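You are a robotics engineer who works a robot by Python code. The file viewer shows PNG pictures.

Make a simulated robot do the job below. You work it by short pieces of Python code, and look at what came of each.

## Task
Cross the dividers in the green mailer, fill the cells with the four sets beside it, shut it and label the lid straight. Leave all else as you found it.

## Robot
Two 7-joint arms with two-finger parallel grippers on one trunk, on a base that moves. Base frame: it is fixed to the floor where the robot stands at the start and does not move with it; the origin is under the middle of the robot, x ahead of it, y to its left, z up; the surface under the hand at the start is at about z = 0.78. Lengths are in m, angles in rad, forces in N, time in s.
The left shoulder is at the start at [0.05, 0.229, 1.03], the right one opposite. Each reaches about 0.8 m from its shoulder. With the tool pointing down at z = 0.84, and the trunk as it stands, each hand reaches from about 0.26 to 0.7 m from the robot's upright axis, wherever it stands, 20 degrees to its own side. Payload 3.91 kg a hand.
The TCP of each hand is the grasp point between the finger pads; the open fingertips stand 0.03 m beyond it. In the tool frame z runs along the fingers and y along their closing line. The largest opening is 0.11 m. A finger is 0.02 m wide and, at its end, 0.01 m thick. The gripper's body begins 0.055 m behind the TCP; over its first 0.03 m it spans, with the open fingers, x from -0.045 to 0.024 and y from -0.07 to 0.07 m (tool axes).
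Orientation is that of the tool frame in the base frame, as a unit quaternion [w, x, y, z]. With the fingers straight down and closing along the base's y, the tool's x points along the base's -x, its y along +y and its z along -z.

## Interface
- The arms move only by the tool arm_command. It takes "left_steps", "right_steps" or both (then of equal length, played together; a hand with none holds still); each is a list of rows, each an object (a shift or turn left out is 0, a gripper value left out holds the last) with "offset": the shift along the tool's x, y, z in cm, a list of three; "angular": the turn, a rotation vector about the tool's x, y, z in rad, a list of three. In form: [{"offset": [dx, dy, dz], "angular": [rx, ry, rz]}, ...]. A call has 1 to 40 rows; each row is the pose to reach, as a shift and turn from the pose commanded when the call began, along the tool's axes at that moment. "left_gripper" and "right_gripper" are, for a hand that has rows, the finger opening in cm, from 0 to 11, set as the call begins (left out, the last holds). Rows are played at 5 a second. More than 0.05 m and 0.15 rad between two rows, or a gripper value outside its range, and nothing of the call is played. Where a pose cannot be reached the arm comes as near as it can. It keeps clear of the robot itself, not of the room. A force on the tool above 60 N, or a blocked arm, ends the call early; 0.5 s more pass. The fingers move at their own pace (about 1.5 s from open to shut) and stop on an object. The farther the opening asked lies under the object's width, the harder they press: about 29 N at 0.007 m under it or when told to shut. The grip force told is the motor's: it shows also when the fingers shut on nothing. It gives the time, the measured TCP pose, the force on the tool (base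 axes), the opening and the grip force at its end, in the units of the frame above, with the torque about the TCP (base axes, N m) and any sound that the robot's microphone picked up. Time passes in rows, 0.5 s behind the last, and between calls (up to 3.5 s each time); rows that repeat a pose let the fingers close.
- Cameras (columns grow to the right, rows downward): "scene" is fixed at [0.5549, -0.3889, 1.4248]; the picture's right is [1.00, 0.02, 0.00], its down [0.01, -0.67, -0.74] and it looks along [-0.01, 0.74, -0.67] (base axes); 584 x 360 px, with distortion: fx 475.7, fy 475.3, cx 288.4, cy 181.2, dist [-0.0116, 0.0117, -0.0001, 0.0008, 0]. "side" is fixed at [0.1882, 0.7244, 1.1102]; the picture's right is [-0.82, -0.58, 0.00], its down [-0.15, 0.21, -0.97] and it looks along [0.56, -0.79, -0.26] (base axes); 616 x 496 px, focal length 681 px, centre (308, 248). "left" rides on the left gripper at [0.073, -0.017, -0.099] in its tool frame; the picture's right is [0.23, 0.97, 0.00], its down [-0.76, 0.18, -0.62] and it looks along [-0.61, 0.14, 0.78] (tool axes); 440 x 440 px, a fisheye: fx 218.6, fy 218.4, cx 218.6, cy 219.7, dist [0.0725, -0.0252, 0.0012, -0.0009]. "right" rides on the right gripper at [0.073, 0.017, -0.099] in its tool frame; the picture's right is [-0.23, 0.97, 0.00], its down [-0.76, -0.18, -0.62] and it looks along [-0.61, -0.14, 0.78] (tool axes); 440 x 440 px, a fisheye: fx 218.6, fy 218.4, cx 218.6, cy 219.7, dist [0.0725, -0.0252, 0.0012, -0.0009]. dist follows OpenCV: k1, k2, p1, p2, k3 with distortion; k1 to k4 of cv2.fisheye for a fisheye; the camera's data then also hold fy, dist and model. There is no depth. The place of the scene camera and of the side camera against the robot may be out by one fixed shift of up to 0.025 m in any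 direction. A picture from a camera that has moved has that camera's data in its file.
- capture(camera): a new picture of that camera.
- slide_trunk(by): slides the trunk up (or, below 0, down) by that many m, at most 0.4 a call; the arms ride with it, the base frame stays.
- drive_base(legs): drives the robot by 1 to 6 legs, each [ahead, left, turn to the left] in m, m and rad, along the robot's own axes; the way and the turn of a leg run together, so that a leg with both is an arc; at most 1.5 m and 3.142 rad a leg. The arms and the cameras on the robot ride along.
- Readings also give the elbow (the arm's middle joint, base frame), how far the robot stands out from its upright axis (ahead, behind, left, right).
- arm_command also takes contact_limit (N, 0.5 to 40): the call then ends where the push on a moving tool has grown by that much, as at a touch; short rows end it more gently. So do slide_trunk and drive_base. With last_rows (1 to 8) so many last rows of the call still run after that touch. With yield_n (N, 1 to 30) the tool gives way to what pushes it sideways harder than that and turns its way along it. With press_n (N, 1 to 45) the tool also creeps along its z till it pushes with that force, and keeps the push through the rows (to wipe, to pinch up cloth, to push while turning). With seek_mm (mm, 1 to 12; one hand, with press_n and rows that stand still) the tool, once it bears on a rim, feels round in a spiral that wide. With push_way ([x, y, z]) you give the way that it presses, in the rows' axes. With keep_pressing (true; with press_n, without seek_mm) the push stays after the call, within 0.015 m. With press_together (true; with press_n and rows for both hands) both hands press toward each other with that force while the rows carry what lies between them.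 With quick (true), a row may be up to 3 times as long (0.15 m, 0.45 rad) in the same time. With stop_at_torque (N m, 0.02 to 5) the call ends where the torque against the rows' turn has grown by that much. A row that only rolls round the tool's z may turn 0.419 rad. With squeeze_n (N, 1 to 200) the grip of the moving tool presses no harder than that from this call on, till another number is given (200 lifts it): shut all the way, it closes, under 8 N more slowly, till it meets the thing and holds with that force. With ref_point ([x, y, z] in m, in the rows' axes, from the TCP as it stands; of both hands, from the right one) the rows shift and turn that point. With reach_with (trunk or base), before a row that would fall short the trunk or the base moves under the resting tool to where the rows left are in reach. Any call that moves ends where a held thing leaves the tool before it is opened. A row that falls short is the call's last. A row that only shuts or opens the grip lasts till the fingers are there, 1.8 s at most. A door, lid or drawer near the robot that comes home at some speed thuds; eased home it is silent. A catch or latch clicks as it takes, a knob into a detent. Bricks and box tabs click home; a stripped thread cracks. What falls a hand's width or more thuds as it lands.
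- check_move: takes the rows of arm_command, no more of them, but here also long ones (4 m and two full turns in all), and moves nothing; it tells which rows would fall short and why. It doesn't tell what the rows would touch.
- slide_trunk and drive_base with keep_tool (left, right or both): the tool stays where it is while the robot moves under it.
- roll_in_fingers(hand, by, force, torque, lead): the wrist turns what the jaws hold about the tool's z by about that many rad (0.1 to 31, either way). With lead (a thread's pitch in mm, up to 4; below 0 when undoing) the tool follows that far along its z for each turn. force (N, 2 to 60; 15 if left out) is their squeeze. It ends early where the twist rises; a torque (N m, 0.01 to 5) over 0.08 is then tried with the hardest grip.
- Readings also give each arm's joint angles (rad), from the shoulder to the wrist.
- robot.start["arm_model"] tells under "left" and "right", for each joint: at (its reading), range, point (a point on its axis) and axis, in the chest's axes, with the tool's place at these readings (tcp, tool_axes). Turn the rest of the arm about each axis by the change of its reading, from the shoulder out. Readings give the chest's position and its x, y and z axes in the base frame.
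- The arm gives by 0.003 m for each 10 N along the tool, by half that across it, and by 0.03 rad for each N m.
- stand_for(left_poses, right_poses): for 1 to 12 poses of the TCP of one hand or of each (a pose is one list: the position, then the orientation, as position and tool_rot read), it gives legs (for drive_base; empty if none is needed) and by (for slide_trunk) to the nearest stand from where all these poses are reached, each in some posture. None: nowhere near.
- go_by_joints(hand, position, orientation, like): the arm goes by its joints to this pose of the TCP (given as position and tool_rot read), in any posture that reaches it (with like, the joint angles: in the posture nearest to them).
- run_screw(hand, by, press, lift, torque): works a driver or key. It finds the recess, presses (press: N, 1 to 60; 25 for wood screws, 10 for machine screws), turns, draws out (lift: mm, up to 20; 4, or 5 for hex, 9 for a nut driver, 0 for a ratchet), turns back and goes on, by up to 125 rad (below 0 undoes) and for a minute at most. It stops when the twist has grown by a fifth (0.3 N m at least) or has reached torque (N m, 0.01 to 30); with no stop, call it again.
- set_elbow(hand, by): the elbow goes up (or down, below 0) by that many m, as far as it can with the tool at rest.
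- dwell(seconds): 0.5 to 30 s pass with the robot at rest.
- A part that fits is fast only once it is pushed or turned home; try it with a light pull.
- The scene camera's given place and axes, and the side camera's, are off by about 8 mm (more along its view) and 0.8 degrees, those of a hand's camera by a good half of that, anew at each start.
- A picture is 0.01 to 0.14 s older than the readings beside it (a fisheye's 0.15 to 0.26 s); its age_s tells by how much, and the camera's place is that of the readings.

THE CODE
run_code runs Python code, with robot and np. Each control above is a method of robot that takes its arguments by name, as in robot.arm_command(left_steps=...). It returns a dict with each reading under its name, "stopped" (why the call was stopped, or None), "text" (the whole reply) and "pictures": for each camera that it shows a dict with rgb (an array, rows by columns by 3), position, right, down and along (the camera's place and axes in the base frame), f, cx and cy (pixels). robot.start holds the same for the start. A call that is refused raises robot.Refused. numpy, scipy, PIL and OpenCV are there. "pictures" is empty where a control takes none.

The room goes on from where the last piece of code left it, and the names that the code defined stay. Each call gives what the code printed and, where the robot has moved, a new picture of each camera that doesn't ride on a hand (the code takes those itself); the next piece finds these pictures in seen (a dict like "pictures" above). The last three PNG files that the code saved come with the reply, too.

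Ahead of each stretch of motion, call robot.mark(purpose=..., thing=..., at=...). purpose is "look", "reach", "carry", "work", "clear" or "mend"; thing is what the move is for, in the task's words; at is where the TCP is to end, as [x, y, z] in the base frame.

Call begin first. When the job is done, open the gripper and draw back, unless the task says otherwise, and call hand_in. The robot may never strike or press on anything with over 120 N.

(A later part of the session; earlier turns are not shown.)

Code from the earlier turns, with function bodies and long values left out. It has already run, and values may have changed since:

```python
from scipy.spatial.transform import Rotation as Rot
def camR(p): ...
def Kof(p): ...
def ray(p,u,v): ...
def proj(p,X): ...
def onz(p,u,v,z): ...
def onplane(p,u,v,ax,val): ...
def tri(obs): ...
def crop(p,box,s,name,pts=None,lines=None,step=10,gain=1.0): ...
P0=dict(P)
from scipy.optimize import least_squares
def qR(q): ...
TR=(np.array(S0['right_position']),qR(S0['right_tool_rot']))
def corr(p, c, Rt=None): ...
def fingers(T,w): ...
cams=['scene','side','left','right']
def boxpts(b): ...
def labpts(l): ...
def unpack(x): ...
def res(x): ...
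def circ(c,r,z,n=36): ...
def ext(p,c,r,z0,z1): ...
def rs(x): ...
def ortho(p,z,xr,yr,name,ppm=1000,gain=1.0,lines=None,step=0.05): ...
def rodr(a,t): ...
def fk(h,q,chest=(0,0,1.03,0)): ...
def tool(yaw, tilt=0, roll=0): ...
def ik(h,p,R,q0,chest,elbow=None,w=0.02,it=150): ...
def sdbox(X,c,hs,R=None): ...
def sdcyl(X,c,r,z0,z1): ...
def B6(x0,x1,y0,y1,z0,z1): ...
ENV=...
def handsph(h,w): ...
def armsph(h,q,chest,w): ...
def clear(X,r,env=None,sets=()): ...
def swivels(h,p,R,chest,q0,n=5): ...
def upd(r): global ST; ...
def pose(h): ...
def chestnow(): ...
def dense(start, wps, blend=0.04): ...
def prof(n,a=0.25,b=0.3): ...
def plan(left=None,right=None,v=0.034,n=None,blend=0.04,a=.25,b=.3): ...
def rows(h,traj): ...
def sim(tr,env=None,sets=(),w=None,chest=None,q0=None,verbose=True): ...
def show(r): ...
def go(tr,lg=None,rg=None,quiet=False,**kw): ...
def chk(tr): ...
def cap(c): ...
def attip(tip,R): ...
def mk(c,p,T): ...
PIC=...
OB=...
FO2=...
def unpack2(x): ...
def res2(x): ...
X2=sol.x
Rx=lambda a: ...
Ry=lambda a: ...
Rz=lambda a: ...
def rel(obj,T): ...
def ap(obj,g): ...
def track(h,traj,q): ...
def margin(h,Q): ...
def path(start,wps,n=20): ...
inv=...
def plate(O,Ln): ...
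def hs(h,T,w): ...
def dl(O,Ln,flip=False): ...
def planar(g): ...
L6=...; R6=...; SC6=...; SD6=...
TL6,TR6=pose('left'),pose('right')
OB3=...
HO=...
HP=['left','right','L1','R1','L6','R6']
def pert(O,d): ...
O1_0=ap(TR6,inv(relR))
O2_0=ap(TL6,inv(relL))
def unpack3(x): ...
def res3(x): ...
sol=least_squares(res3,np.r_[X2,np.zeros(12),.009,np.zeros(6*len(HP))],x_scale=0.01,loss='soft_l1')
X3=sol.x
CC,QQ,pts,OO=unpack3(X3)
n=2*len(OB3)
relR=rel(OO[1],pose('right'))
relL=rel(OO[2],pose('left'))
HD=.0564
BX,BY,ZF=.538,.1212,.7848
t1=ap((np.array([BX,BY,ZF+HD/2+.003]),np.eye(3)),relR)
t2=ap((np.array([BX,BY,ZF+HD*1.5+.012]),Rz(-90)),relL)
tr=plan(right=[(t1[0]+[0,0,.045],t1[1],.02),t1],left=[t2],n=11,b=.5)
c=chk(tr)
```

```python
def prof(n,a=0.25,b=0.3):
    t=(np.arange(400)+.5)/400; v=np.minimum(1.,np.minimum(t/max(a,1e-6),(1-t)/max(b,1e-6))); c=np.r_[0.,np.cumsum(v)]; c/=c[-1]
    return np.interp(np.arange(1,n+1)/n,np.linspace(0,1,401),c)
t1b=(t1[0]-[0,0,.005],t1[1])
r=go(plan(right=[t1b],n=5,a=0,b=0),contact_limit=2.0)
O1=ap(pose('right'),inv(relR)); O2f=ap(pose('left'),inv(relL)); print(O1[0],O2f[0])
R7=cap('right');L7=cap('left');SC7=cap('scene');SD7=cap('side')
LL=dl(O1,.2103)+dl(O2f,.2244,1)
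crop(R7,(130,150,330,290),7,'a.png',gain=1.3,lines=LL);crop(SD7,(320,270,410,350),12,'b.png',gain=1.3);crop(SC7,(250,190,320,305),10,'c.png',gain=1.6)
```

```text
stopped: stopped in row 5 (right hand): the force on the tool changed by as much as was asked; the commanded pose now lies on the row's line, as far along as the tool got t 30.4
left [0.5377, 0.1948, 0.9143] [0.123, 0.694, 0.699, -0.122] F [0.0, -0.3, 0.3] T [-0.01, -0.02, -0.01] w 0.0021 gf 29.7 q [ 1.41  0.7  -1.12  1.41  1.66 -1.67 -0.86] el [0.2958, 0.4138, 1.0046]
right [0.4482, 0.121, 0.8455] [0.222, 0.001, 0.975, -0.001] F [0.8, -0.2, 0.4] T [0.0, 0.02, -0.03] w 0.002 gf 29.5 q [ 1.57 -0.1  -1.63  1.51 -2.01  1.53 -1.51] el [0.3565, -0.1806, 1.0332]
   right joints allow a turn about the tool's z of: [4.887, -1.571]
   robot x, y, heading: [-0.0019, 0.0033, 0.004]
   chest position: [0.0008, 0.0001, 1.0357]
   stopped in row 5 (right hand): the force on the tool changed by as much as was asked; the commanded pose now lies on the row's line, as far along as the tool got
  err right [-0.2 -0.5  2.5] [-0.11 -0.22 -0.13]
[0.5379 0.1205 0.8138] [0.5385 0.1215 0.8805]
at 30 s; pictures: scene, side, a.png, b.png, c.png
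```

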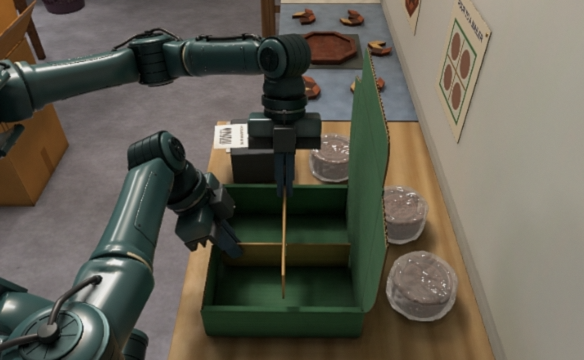

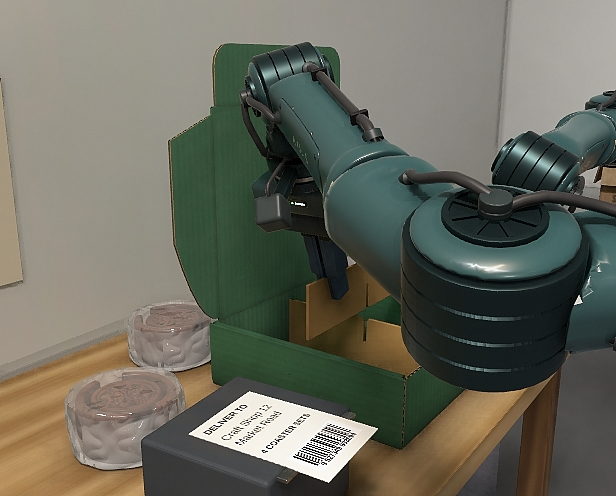

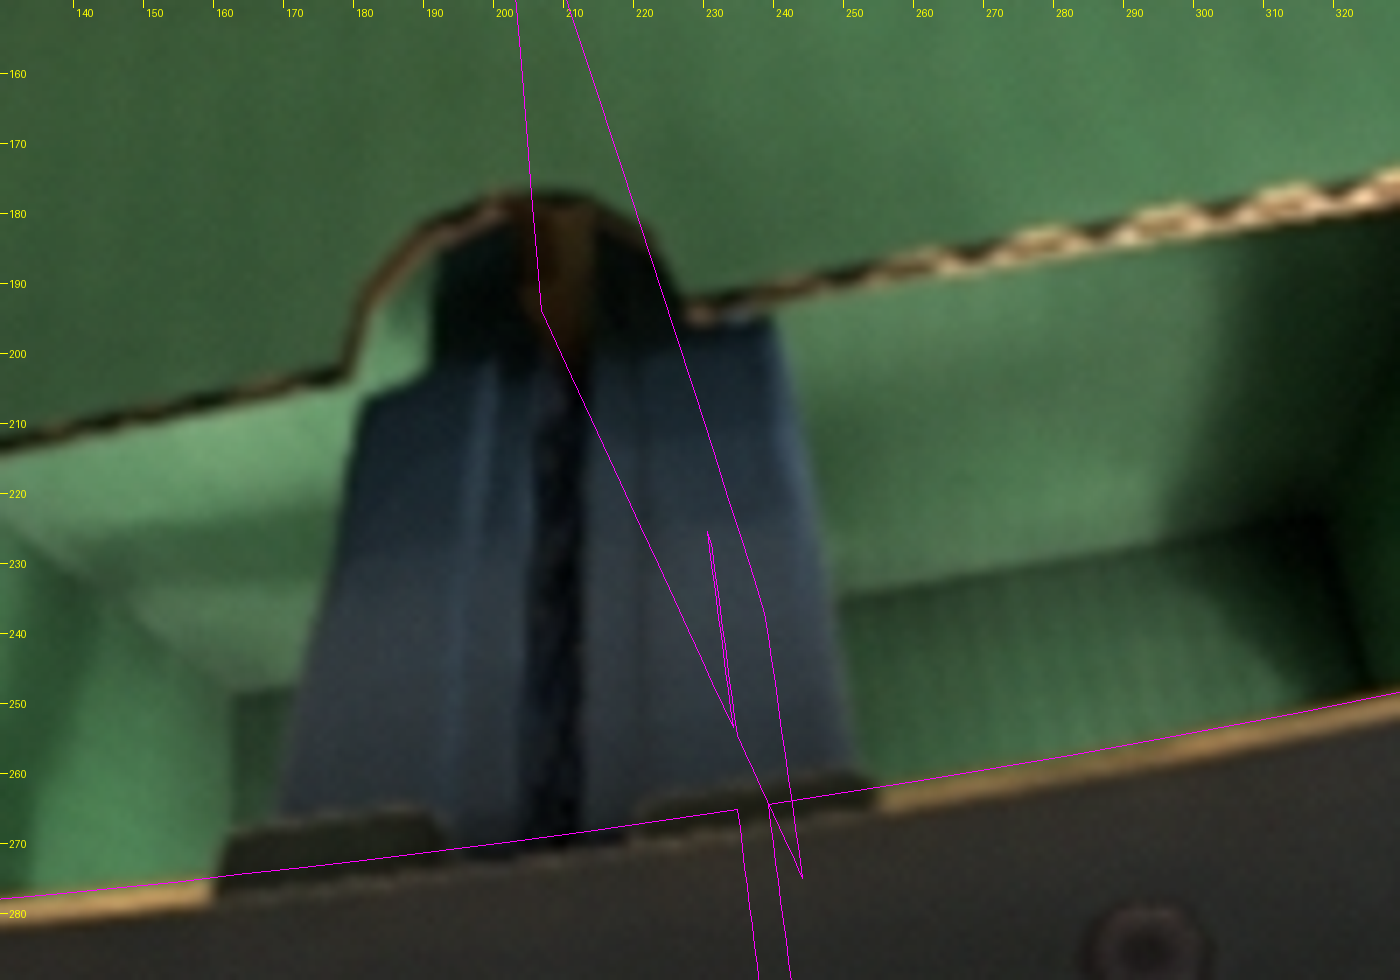

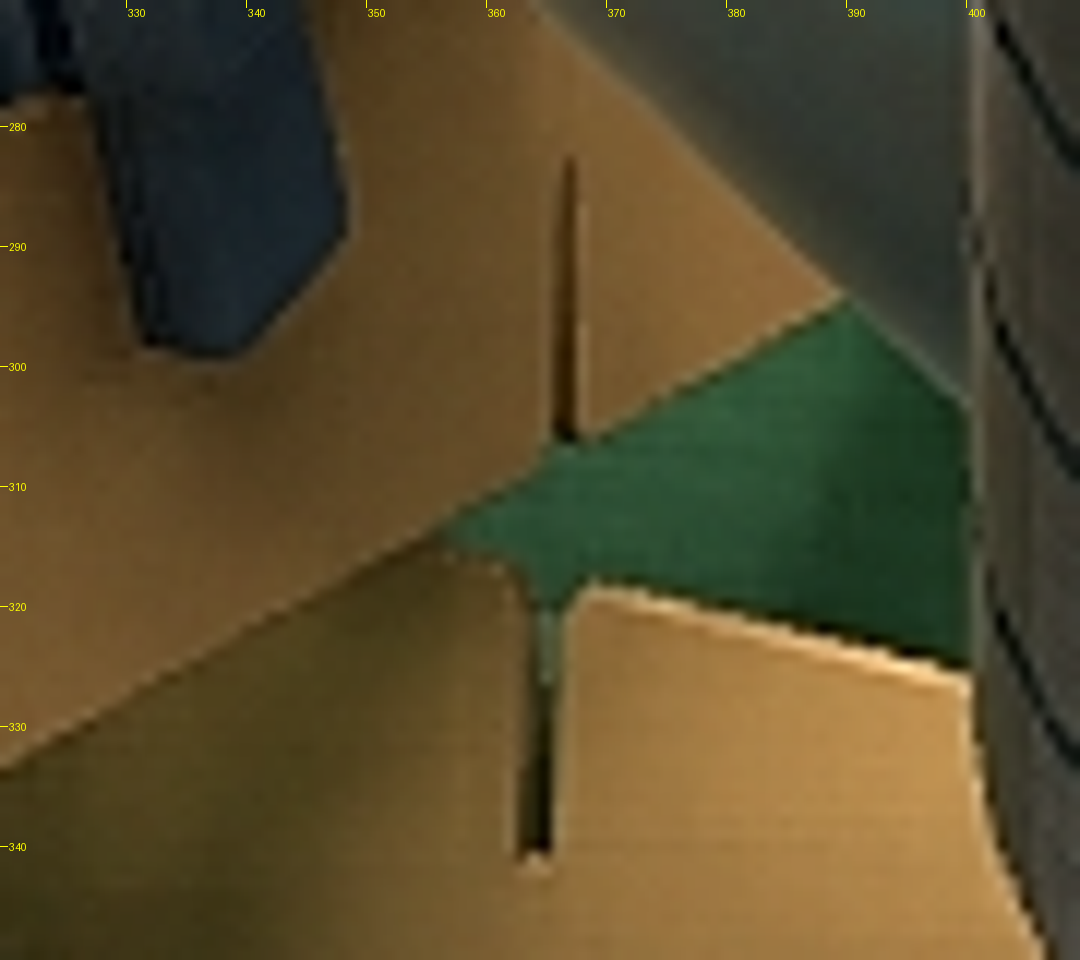

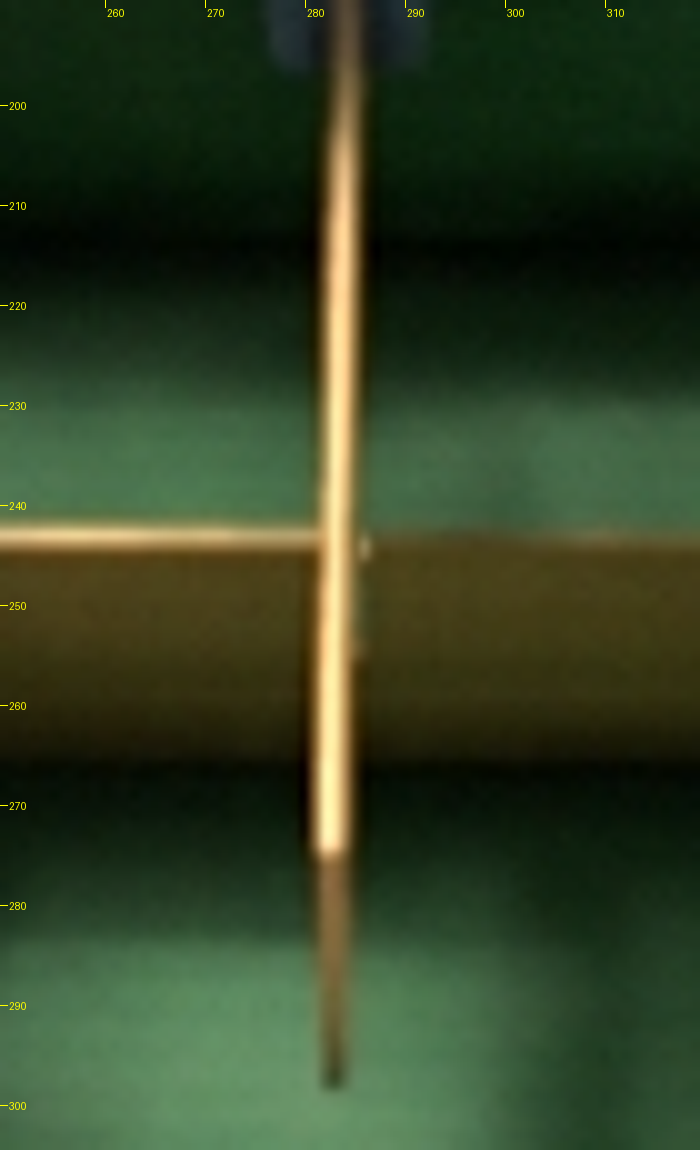

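```python
def sp(O,s): return O[0]+O[1]@np.array([0,0,s*HD/2])
print(proj(SD7,[sp(O2f,0),sp(O2f,-1),sp(O1,1),sp(O1,0)])-np.array([(366.9,282.5),(366.3,307),(365.1,317.5),(363.9,341)]))
print(proj(SD7,[sp(O1,1)+d for d in([0,0,0],[.001,0,0],[0,.001,0])]))
print(proj(SC7,[O2f[0]+O2f[1]@np.array([.1122,0,HD/2]),O2f[0]+O2f[1]@np.array([0.04,0,HD/2]),O2f[0]+O2f[1]@np.array([-.03,0,HD/2]),sp(O1,1)+[.002,0,0],sp(O1,0)+[.002,0,0]]))
g=SC7['rgb'][:,:,0].astype(float)
for v in(205,220,235,250,260,272): 
    a=g[v,278:289]; print(v,a.round(0))
```

```text
[[-1.3265  0.466 ]
 [-1.3319  0.2314]
 [ 0.6051 -1.6594]
 [ 1.1368 -1.5967]]
[[365.7051 315.8406]
 [364.9278 315.6534]
 [365.2458 316.1036]]
[[282.8371 275.1491]
 [283.7459 233.9285]
 [284.5078 199.5862]
 [285.4838 242.7724]
 [285.725  253.893 ]]
205 [  6.   6.   8.  10.  41. 101. 130.  88.  31.   9.   7.]
220 [ 10.  10.  11.  19.  78. 156. 159.  92.  27.   9.   8.]
235 [ 42.  41.  43.  50.  98. 173. 149.  81.  48.  43.  42.]
250 [ 44.  45.  43.  70. 143. 179. 127.  75.  46.  39.  42.]
260 [ 29.  29.  28.  79. 168. 179. 117.  52.  31.  31.  30.]
272 [  7.  11.  12.  84. 180. 177. 110.  39.  10.   7.   8.]
at 30 s; pictures: none, as the robot has not moved
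```

```python
ims=[cap('side')['rgb'].astype(float) for _ in range(4)]; A=np.mean(ims,0)
for v in(285,291,297,303,323,326,332,338): print(v,A[v,360:372,0].round(0))
SD7b=dict(SD7); SD7b['rgb']=A.astype(np.uint8)
def dl3(O,Ln,flip=False):
    return [[q+O[1][:,1]*s*.0015 for q in dl(O,Ln,flip)[0]] for s in(1,-1)]
crop(SD7b,(280,250,430,380),9,'a.png',gain=1.3,lines=dl3(O1,.2103)+dl3(O2f,.2244,1))
crop(L7,(60,60,380,290),4.4,'b.png',gain=1.3,lines=dl3(O1,.2103)+dl3(O2f,.2244,1))
crop(SC7,(200,225,370,280),8,'c.png',gain=1.8,lines=dl3(O1,.2103))
```

```text
285 [75. 78. 78. 80. 82. 85. 78. 58. 90. 94. 94. 95.]
291 [77. 78. 79. 80. 81. 84. 65. 54. 95. 91. 94. 93.]
297 [ 76.  77.  78.  78.  78.  83.  56.  44. 102.  88.  90.  90.]
303 [76. 78. 80. 80. 80. 88. 49. 40. 94. 88. 90. 88.]
323 [ 73.  74.  79.  72.  55.  60.  65. 100. 105. 108. 108. 106.]
326 [ 80.  81.  86.  72.  42.  68.  65. 102. 102. 104. 108. 108.]
332 [ 85.  86.  92.  71.  43.  25.  85. 110. 108. 110. 113. 114.]
338 [ 90.  89.  99.  48.  29.  15. 106. 113. 113. 115. 114. 117.]
at 30 s; pictures: a.png, b.png, c.png
```

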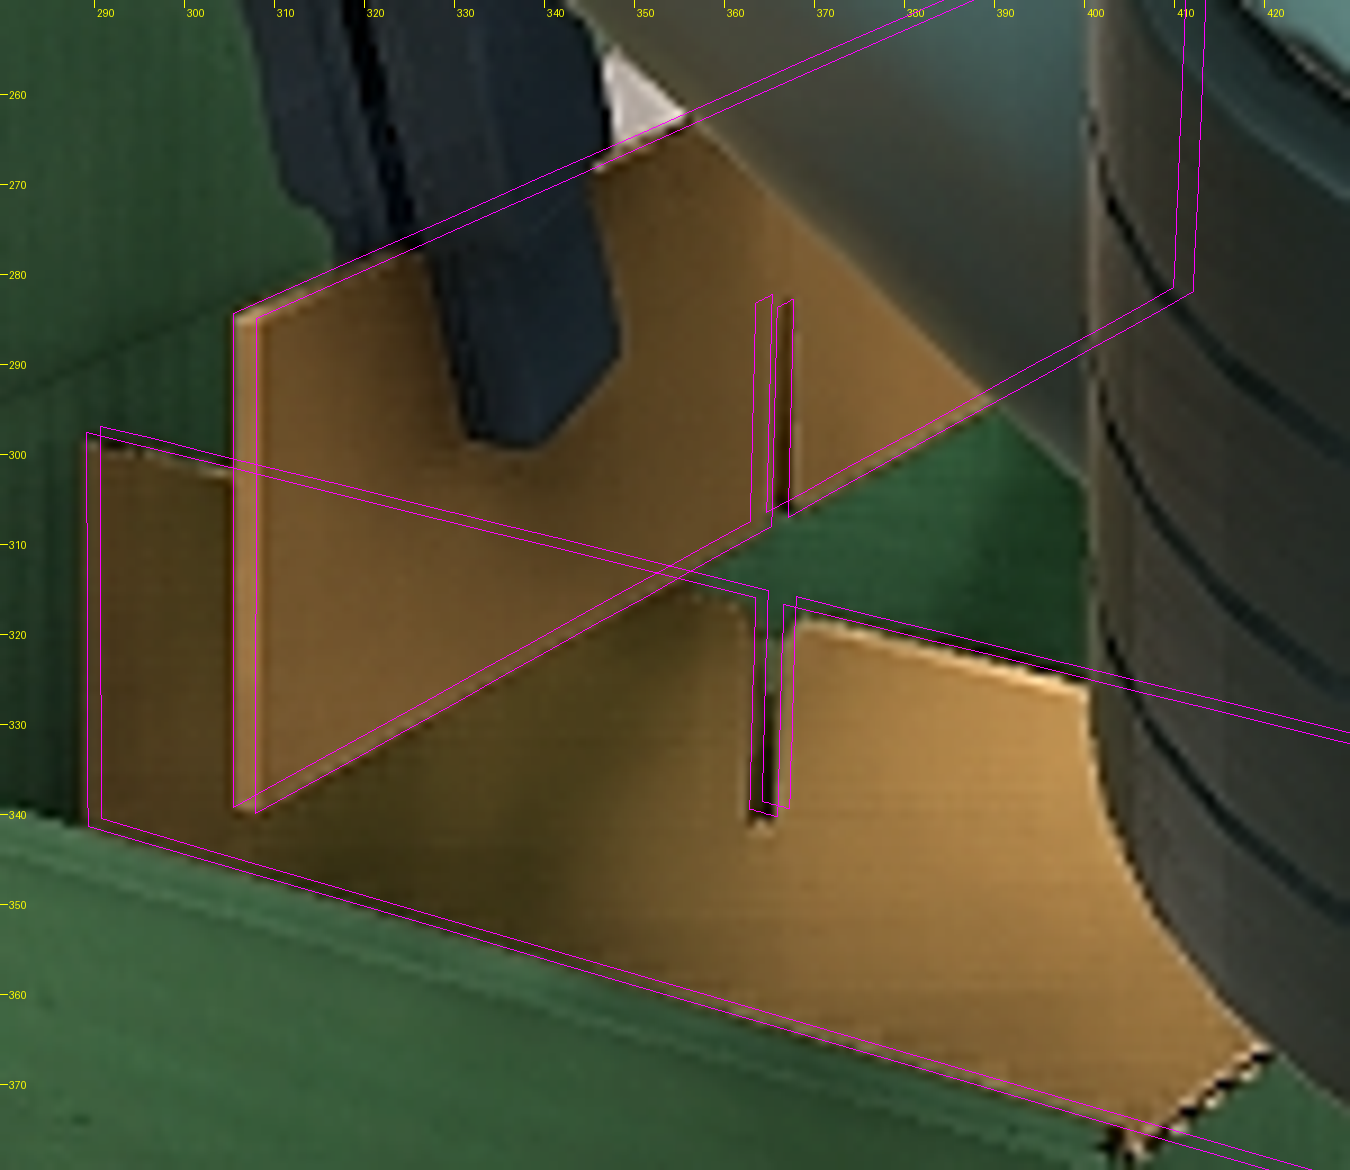

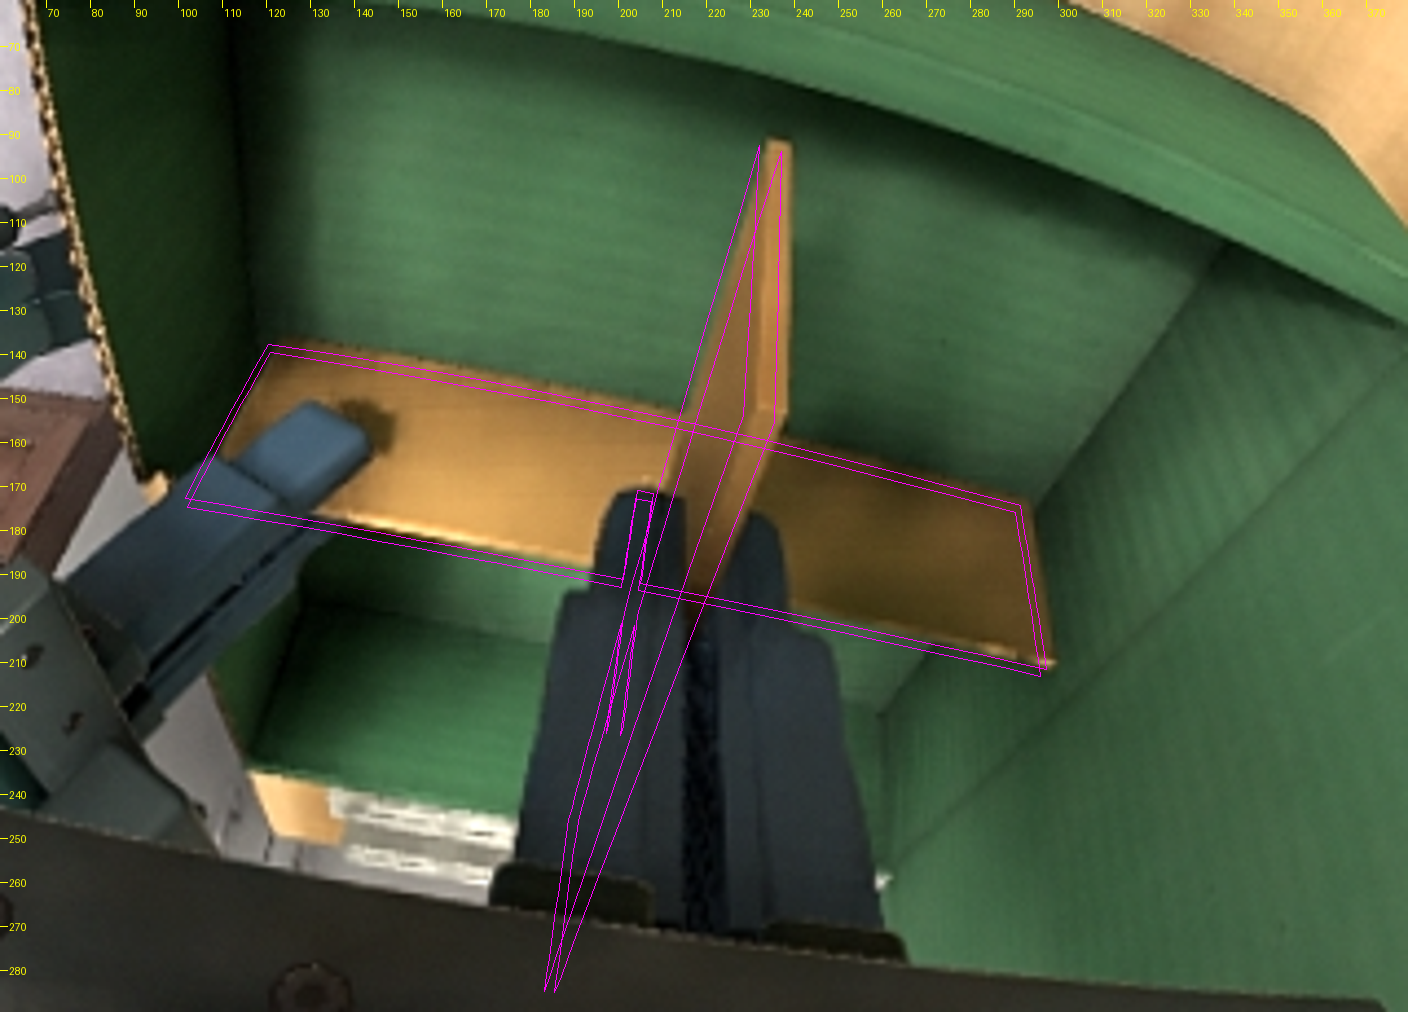

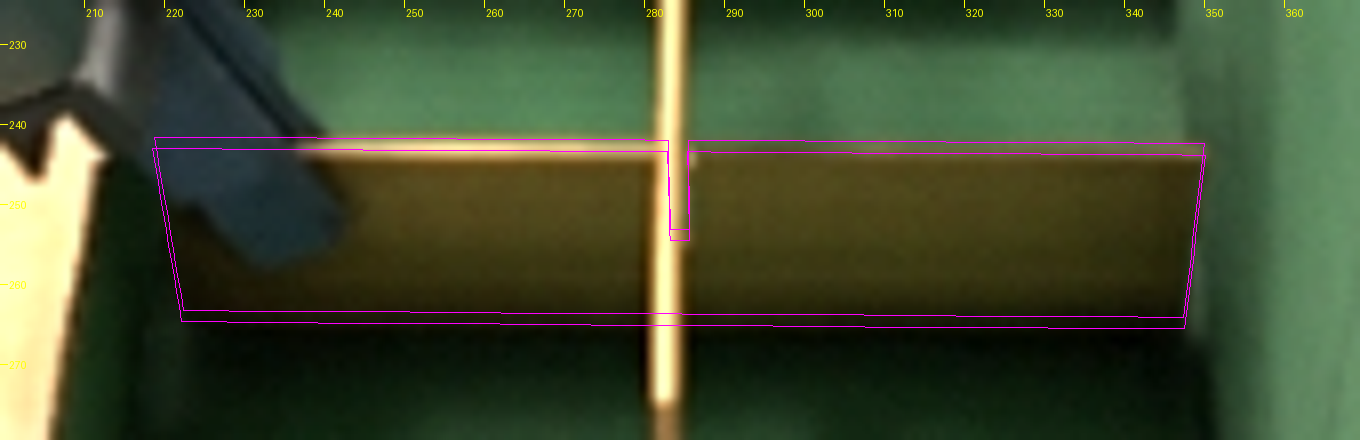

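```python
t2=ap((np.array([.5380,.1213,.8105]),Rz(-90)),relL)
p,R=pose('left')
robot.mark(purpose='work',thing='cross the dividers',at=list(map(float,t2[0])))
tr=plan(left=[(t2[0]+[0,0,.056],t2[1],.005),t2],n=16,a=.1,b=.25)
r=go(tr,contact_limit=4.0)
O2f=ap(pose('left'),inv(relL)); print(O2f[0])
R8=cap('right');L8=cap('left');SC8=cap('scene');SD8=cap('side')
crop(SD8,(270,270,430,390),8,'a.png',gain=1.3);crop(SC8,(195,175,370,320),7,'b.png',gain=1.7);crop(R8,(60,150,400,290),4,'c.png',gain=1.4)
```

```text
stopped: None t 33.9
left [0.5367, 0.1947, 0.8447] [0.125, 0.694, 0.698, -0.123] F [0.2, 0.4, 2.9] T [0.09, 0.04, 0.05] w 0.0021 gf 28.2 q [ 1.28  0.72 -1.14  1.43  1.6  -1.55 -0.91] el [0.2871, 0.4224, 0.9728]
right [0.4479, 0.1213, 0.8455] [0.222, 0.0, 0.975, 0.0] F [0.5, -0.1, -0.8] T [0.02, -0.01, 0.08] w 0.002 gf 28.6 q [ 1.57 -0.1  -1.63  1.51 -2.01  1.53 -1.51] el [0.3565, -0.1806, 1.0332]
   left joints allow a turn about the tool's z of: [2.094, -3.84]
   robot x, y, heading: [-0.0019, 0.0033, 0.004]
   chest position: [0.0007, 0.0001, 1.0358]
  err left [-0.7  0.   0.5] [-0.18 -0.03  0.14]
[0.5375 0.1212 0.8113]
at 34 s; pictures: scene, side, a.png, b.png, c.png
```

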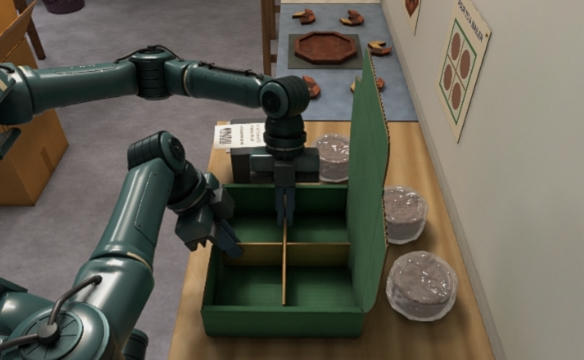

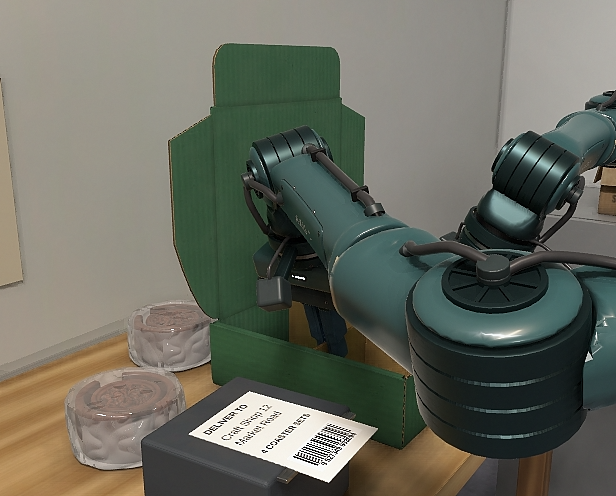

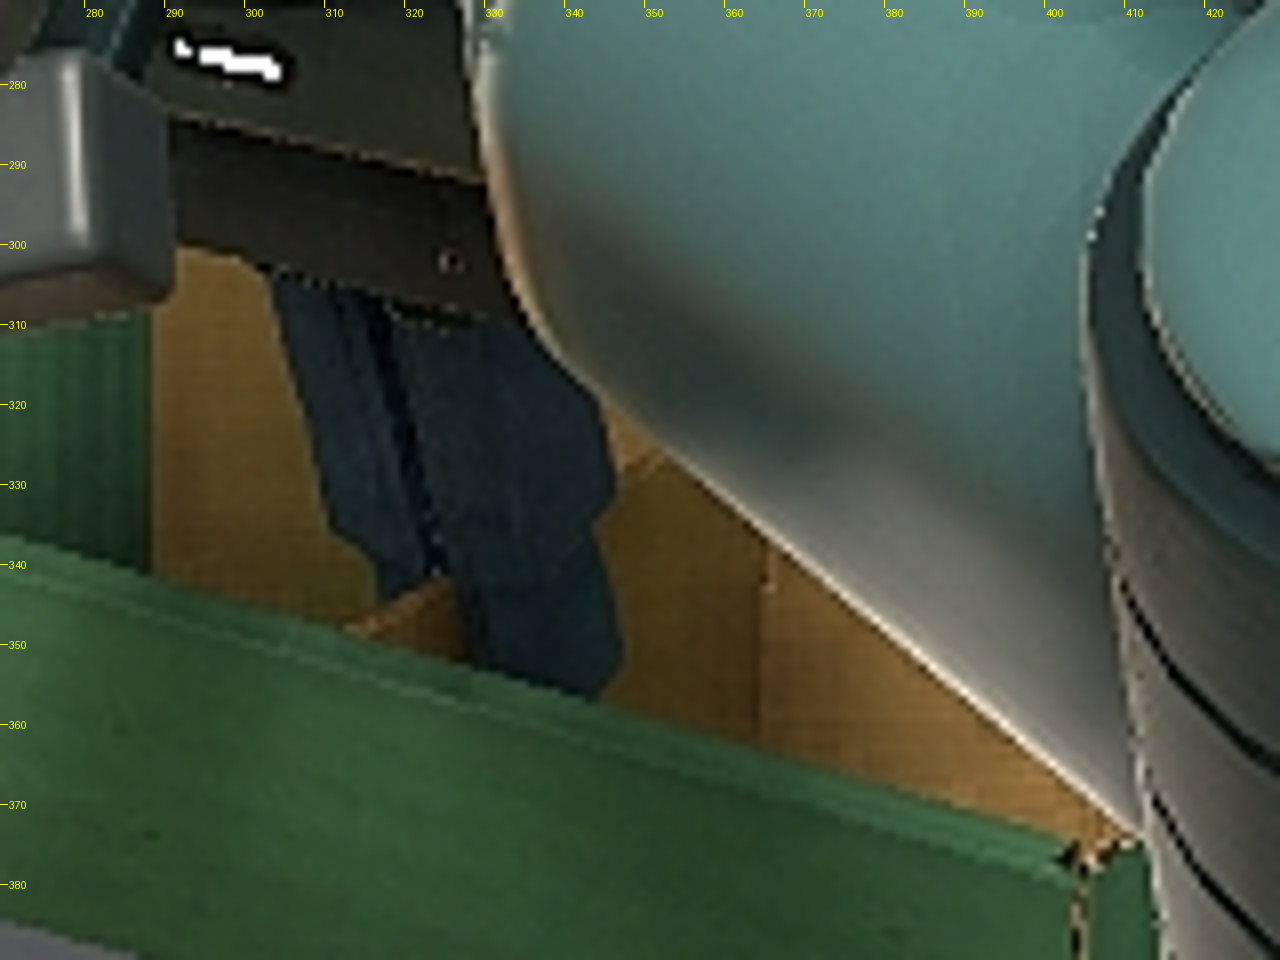

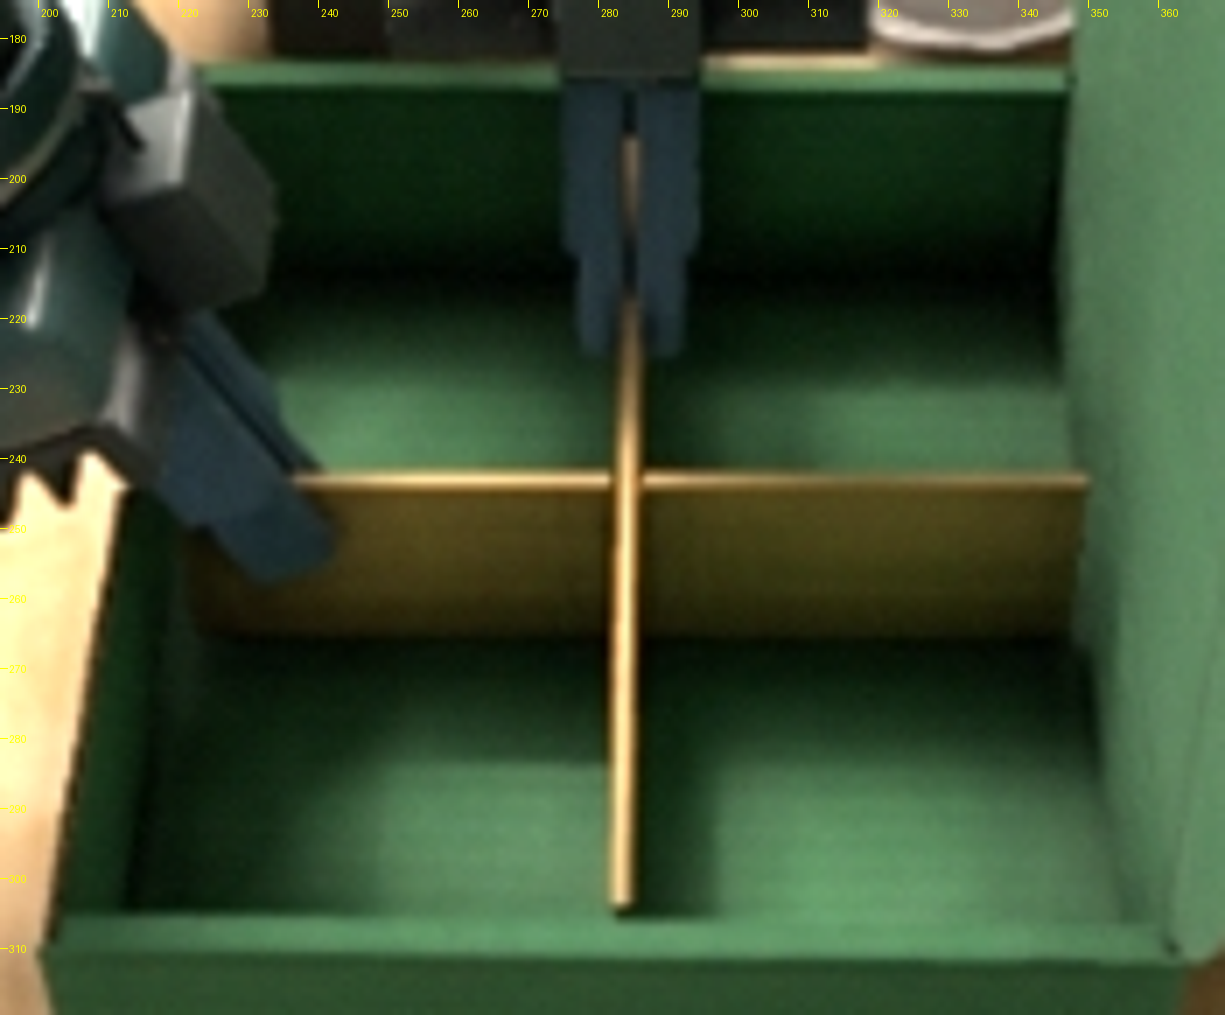

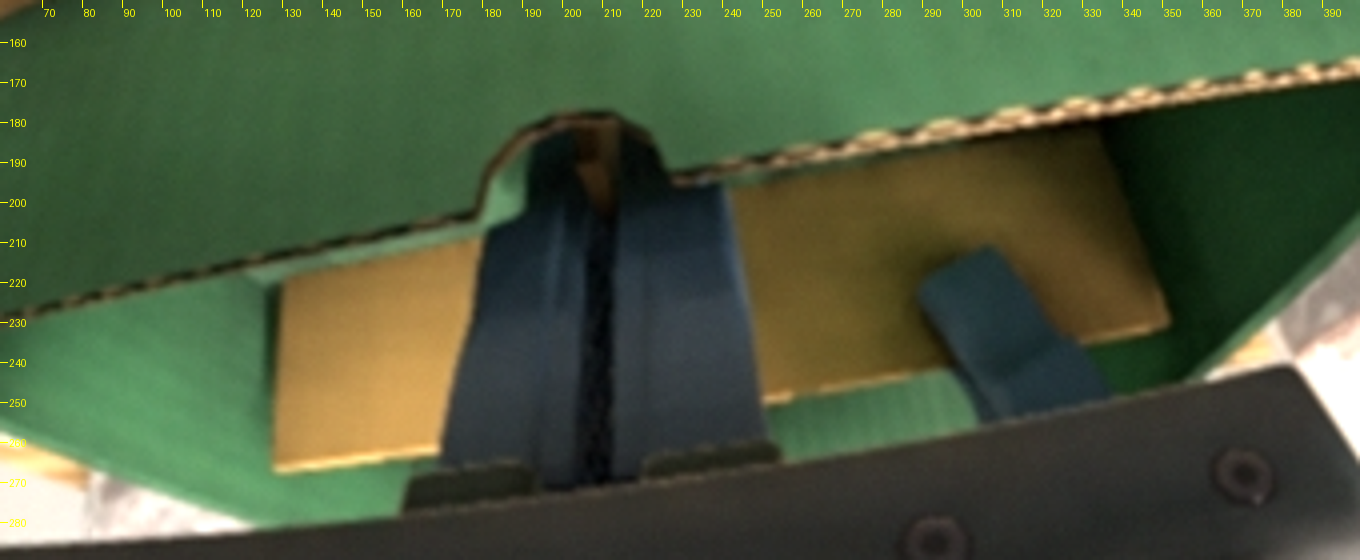

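```python
ZT=.7815; ZR=.8495
ENV.update({'lid':B6(.647,.651,-.005,.247,.78,1.075),'flap':B6(.647,.654,.0,.242,1.07,1.135),'wings':B6(.647,.653,-.058,.299,.90,1.05),'wings2':B6(.647,.653,-.04,.282,.86,1.06),
'table':B6(.371,.84,-.257,.54,.74,ZT),'front':B6(.4233,.4263,-.008,.2507,.78,ZR),'wl':B6(.4233,.65,.2409,.2507,.78,ZR),'wr':B6(.4233,.65,-.0083,.0015,.78,ZR),
'd1':B6(.4327,.643,.1198,.1228,.78,.8405),'d2':B6(.5362,.5392,.009,.2335,.78,.8405),'disp':B6(.42,.535,.33,.445,.78,.856)})
def fingerpts(w):
    L=[]
    for sg in(1,-1):
        for z in np.arange(.0295,-.045,-.003):
            th=.0105 if z>.006 else .0145
            for xx in(-.0103,.0103): L.append((xx,sg*(w/2+th),z)); L.append((xx,sg*(w/2),z))
    return np.array(L)
def cellclear(h,c,yaw,tilt,depth,w,zb=.785,off=0):
    R=tool(yaw,tilt); hd=Rz(yaw)[:,0]
    tip=np.array([c[0],c[1],zb+.048-depth])+hd*(off+np.tan(np.radians(tilt))*depth/2); T=attip(tip,R)
    F=T[0]+fingerpts(w)@R.T; X,rr=hs(h,T,w); m=np.abs(handsph(h,w)[:,2])>.045
    a=clear(F,np.zeros(len(F))); b=clear(X[m],rr[m])
    return a[:2],b[:2]
for cell,c in(('BL',(.593,.1815)),('FL',(.4815,.1815))):
  for tilt in(0,10,15,20,25):
    for depth in(.014,.02):
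      best=max(((min(a[0],b[0]),yaw,dx,dy,a,b) for yaw in(-30,-35,-40,-45,-50) for dx in(-.002,0,.002) for dy in(-.006,-.003,0,.003) for a,b in[cellclear('left',(c[0]+dx,c[1]+dy),yaw,tilt,depth,.104)]),key=lambda t:t[0])
      print(cell,tilt,depth,best[1:])
```

```text
BL 0 0.014 (-30, -0.002, -0.006, (0.002, 'd1'), (0.0073, 'wings2'))
BL 0 0.02 (-35, -0.002, -0.006, (0.0014, 'd1'), (0.0072, 'wings2'))
BL 10 0.014 (-30, -0.002, -0.006, (0.0005, 'wl'), (0.0223, 'wings2'))
BL 10 0.02 (-30, -0.002, -0.006, (0.0003, 'wl'), (0.0218, 'lid'))
BL 15 0.014 (-40, 0, -0.003, (0.0001, 'd1'), (0.0169, 'lid'))
BL 15 0.02 (-35, -0.002, -0.006, (-0.0003, 'd1'), (0.0233, 'wings2'))
BL 20 0.014 (-45, 0, -0.006, (-0.0004, 'd2'), (0.0163, 'wings2'))
BL 20 0.02 (-45, 0, -0.003, (0.0002, 'd2'), (0.0155, 'lid'))
BL 25 0.014 (-45, 0, -0.006, (-0.0008, 'd2'), (0.0203, 'wings2'))
BL 25 0.02 (-45, 0, -0.003, (-0.0005, 'wl'), (0.0193, 'wings2'))
FL 0 0.014 (-30, -0.002, -0.006, (0.002, 'd1'), (0.0368, 'wl'))
FL 0 0.02 (-35, -0.002, -0.006, (0.0014, 'd1'), (0.0321, 'wl'))
FL 10 0.014 (-30, -0.002, -0.006, (0.0005, 'wl'), (0.0341, 'wl'))
FL 10 0.02 (-30, -0.002, -0.006, (0.0003, 'wl'), (0.0283, 'wl'))
FL 15 0.014 (-40, 0.002, -0.003, (0.0001, 'd1'), (0.0322, 'front'))
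FL 15 0.02 (-45, -0.002, -0.003, (0.0001, 'front'), (0.0258, 'front'))
FL 20 0.014 (-45, 0, -0.006, (-0.0005, 'front'), (0.0297, 'front'))
FL 20 0.02 (-45, -0.002, -0.003, (-0.0002, 'front'), (0.0238, 'front'))
FL 25 0.014 (-45, 0, -0.003, (0.0, 'wl'), (0.0271, 'wl'))
FL 25 0.02 (-45, -0.002, -0.003, (-0.0005, 'wl'), (0.0211, 'wl'))
at 34 s; pictures: none, as the robot has not moved
```

```python
SC=corr(P0['scene'],CC['scene']);SD=corr(P0['side'],CC['side']);R_=corr(P0['right'],CC['right'],TR[1])
ob={'A':[(SC,[308.7,None,132.5,182]),(SD,[64.5,186,366.5,469])],'B':[(SC,[None,428,184.5,244]),(SD,[126.5,None,300,371])],'C':[(SC,[385.5,457.5,250,321])],
    'D':[(SD,[None,393.5,239.5,None]),(corr(R6['raw'],CC['right'],R6['Rt']),[87,133,226,263])]}
def rs(x):
    r=[]
    for i,k in enumerate('ABCD'):
        for p,e in ob[k]:
            m=ext(p,x[2*i:2*i+2],x[8],0.784,x[9]); r+=[m[j]-e[j] for j in range(4) if e[j] is not None]
    return r
s=least_squares(rs,[.63,.4,.745,.21,.76,.07,.68,-.14,.05,.835],x_scale=.01); print(s.x,s.fun.round(1))
SETS={k:s.x[2*i:2*i+2] for i,k in enumerate('ABCD')}
RA=tool(-38,6)
hovA=attip([*SETS['A'],.862],RA)
pl,Rl=pose('left');p,R=pose('right')
restR=(np.array([.36,-.17,.97]),tool(-10,15))
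tr=plan(left=[(pl+[0,.005,.075],Rl,.035),(np.array([.55,.34,.935]),tool(-55,10),.05),hovA],right=[(p+[-.005,0,.075],R,.035),restR],v=.034)
q=sim(tr,sets='ABCD',w={'left':.11,'right':.015}); c=chk(tr)
```

```text
[ 0.6337  0.3792  0.738   0.2211  0.7511  0.0676  0.7144 -0.1622  0.0513  0.8297] [-0.2 -0.3 -0.5  0.2 -0.2 -0.2 -0.2  0.5 -0.4 -0.9  0.6  0.4 -0.5 -0.3  0.2 -0.6  0.5 -0.8  0.4 -1.6  0.6  0.2 -0.7]
n 16 clear {'left': (0.0281, 'A', 1, 15), 'right': (0.006, 'd1', 5, 0)} arms (0.04, 0) ikerr {'left': 0.0001, 'right': 0.0} {'left': array([ 1.54,  0.59, -1.23,  0.66,  1.36, -1.66, -0.61]), 'right': array([ 1.71,  0.84, -1.26,  2.27, -1.5 ,  1.84, -1.55])}
every row is in reach
at 34 s; pictures: scene, side
```

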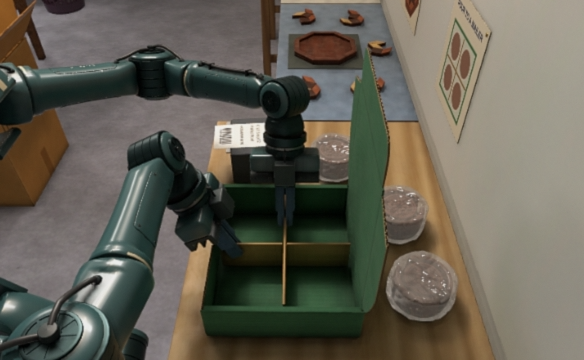

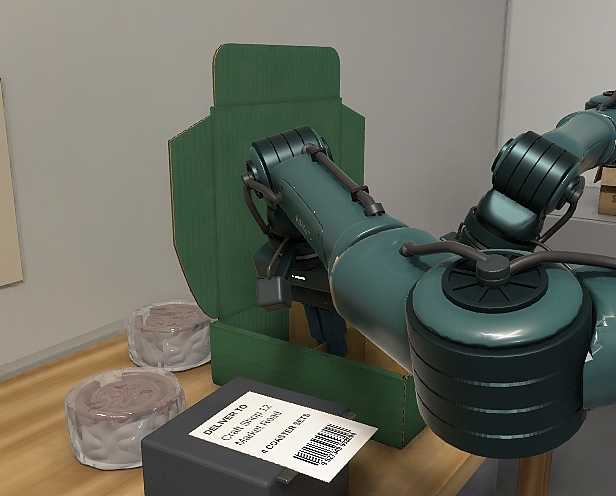

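```python
robot.mark(purpose='clear',thing='the dividers',at=list(map(float,pose('left')[0]+[0,0,.06])))
r=go({'left':[pose('left')],'right':[pose('right')]},lg=1.5,rg=1.5,quiet=True)
pl,Rl=pose('left');p,R=pose('right')
tr=plan(left=[(pl+[0,.005,.075],Rl,.035),(np.array([.55,.34,.935]),tool(-55,10),.05),hovA],right=[(p+[-.005,0,.075],R,.035),restR],v=.034)
robot.mark(purpose='reach',thing='the first set',at=list(map(float,attip([*SETS['A'],.81],RA)[0])))
r=go(tr,lg=11)
def setl(c,r=.051,z0=.784,z1=.829): return [circ(c,r,z0),circ(c,r,z1)]
L9=cap('left');SC9=cap('scene');SD9=cap('side')
crop(L9,(90,90,350,300),5,'a.png',lines=setl(SETS['A']));crop(SD9,(20,200,280,490),4,'b.png',lines=fingers(pose('left'),.11));crop(SC9,(195,90,400,320),5,'c.png',gain=1.4)
```

```text
err left [ 0.1 -0.1 -0.8] [-0.    0.16 -0.03]
  err right [ 0.1 -0.3  0. ] [0. 0. 0.]
stopped: None t 38.2
left [0.6315, 0.3798, 0.8929] [0.052, 0.329, 0.943, -0.015] F [0.9, 0.4, -0.1] T [-0.01, -0.03, 0.03] w 0.1095 gf 0.0 q [ 1.54  0.59 -1.21  0.66  1.34 -1.66 -0.62] el [0.319, 0.3834, 1.0333]
right [0.359, -0.1692, 0.9693] [0.131, 0.087, 0.988, -0.012] F [-0.7, 0.2, -0.5] T [-0.01, -0.02, 0.0] w 0.0152 gf 0.1 q [ 1.76  0.85 -1.32  2.27 -1.48  1.8  -1.55] el [0.2629, -0.4508, 1.0831]
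   left joints allow a turn about the tool's z of: [2.269, -3.665]
   right joints allow a turn about the tool's z of: [4.538, -1.396]
   robot x, y, heading: [-0.0019, 0.0033, 0.004]
   chest position: [0.0005, 0.0003, 1.0361]
  err left [ 0.2 -1.3  2.1] [ 0.15 -0.36 -0.45]
  err right [-1.   0.8 -0.7] [-0.07 -0.1  -0.07]
at 38 s; pictures: scene, side, a.png, b.png, c.png
```

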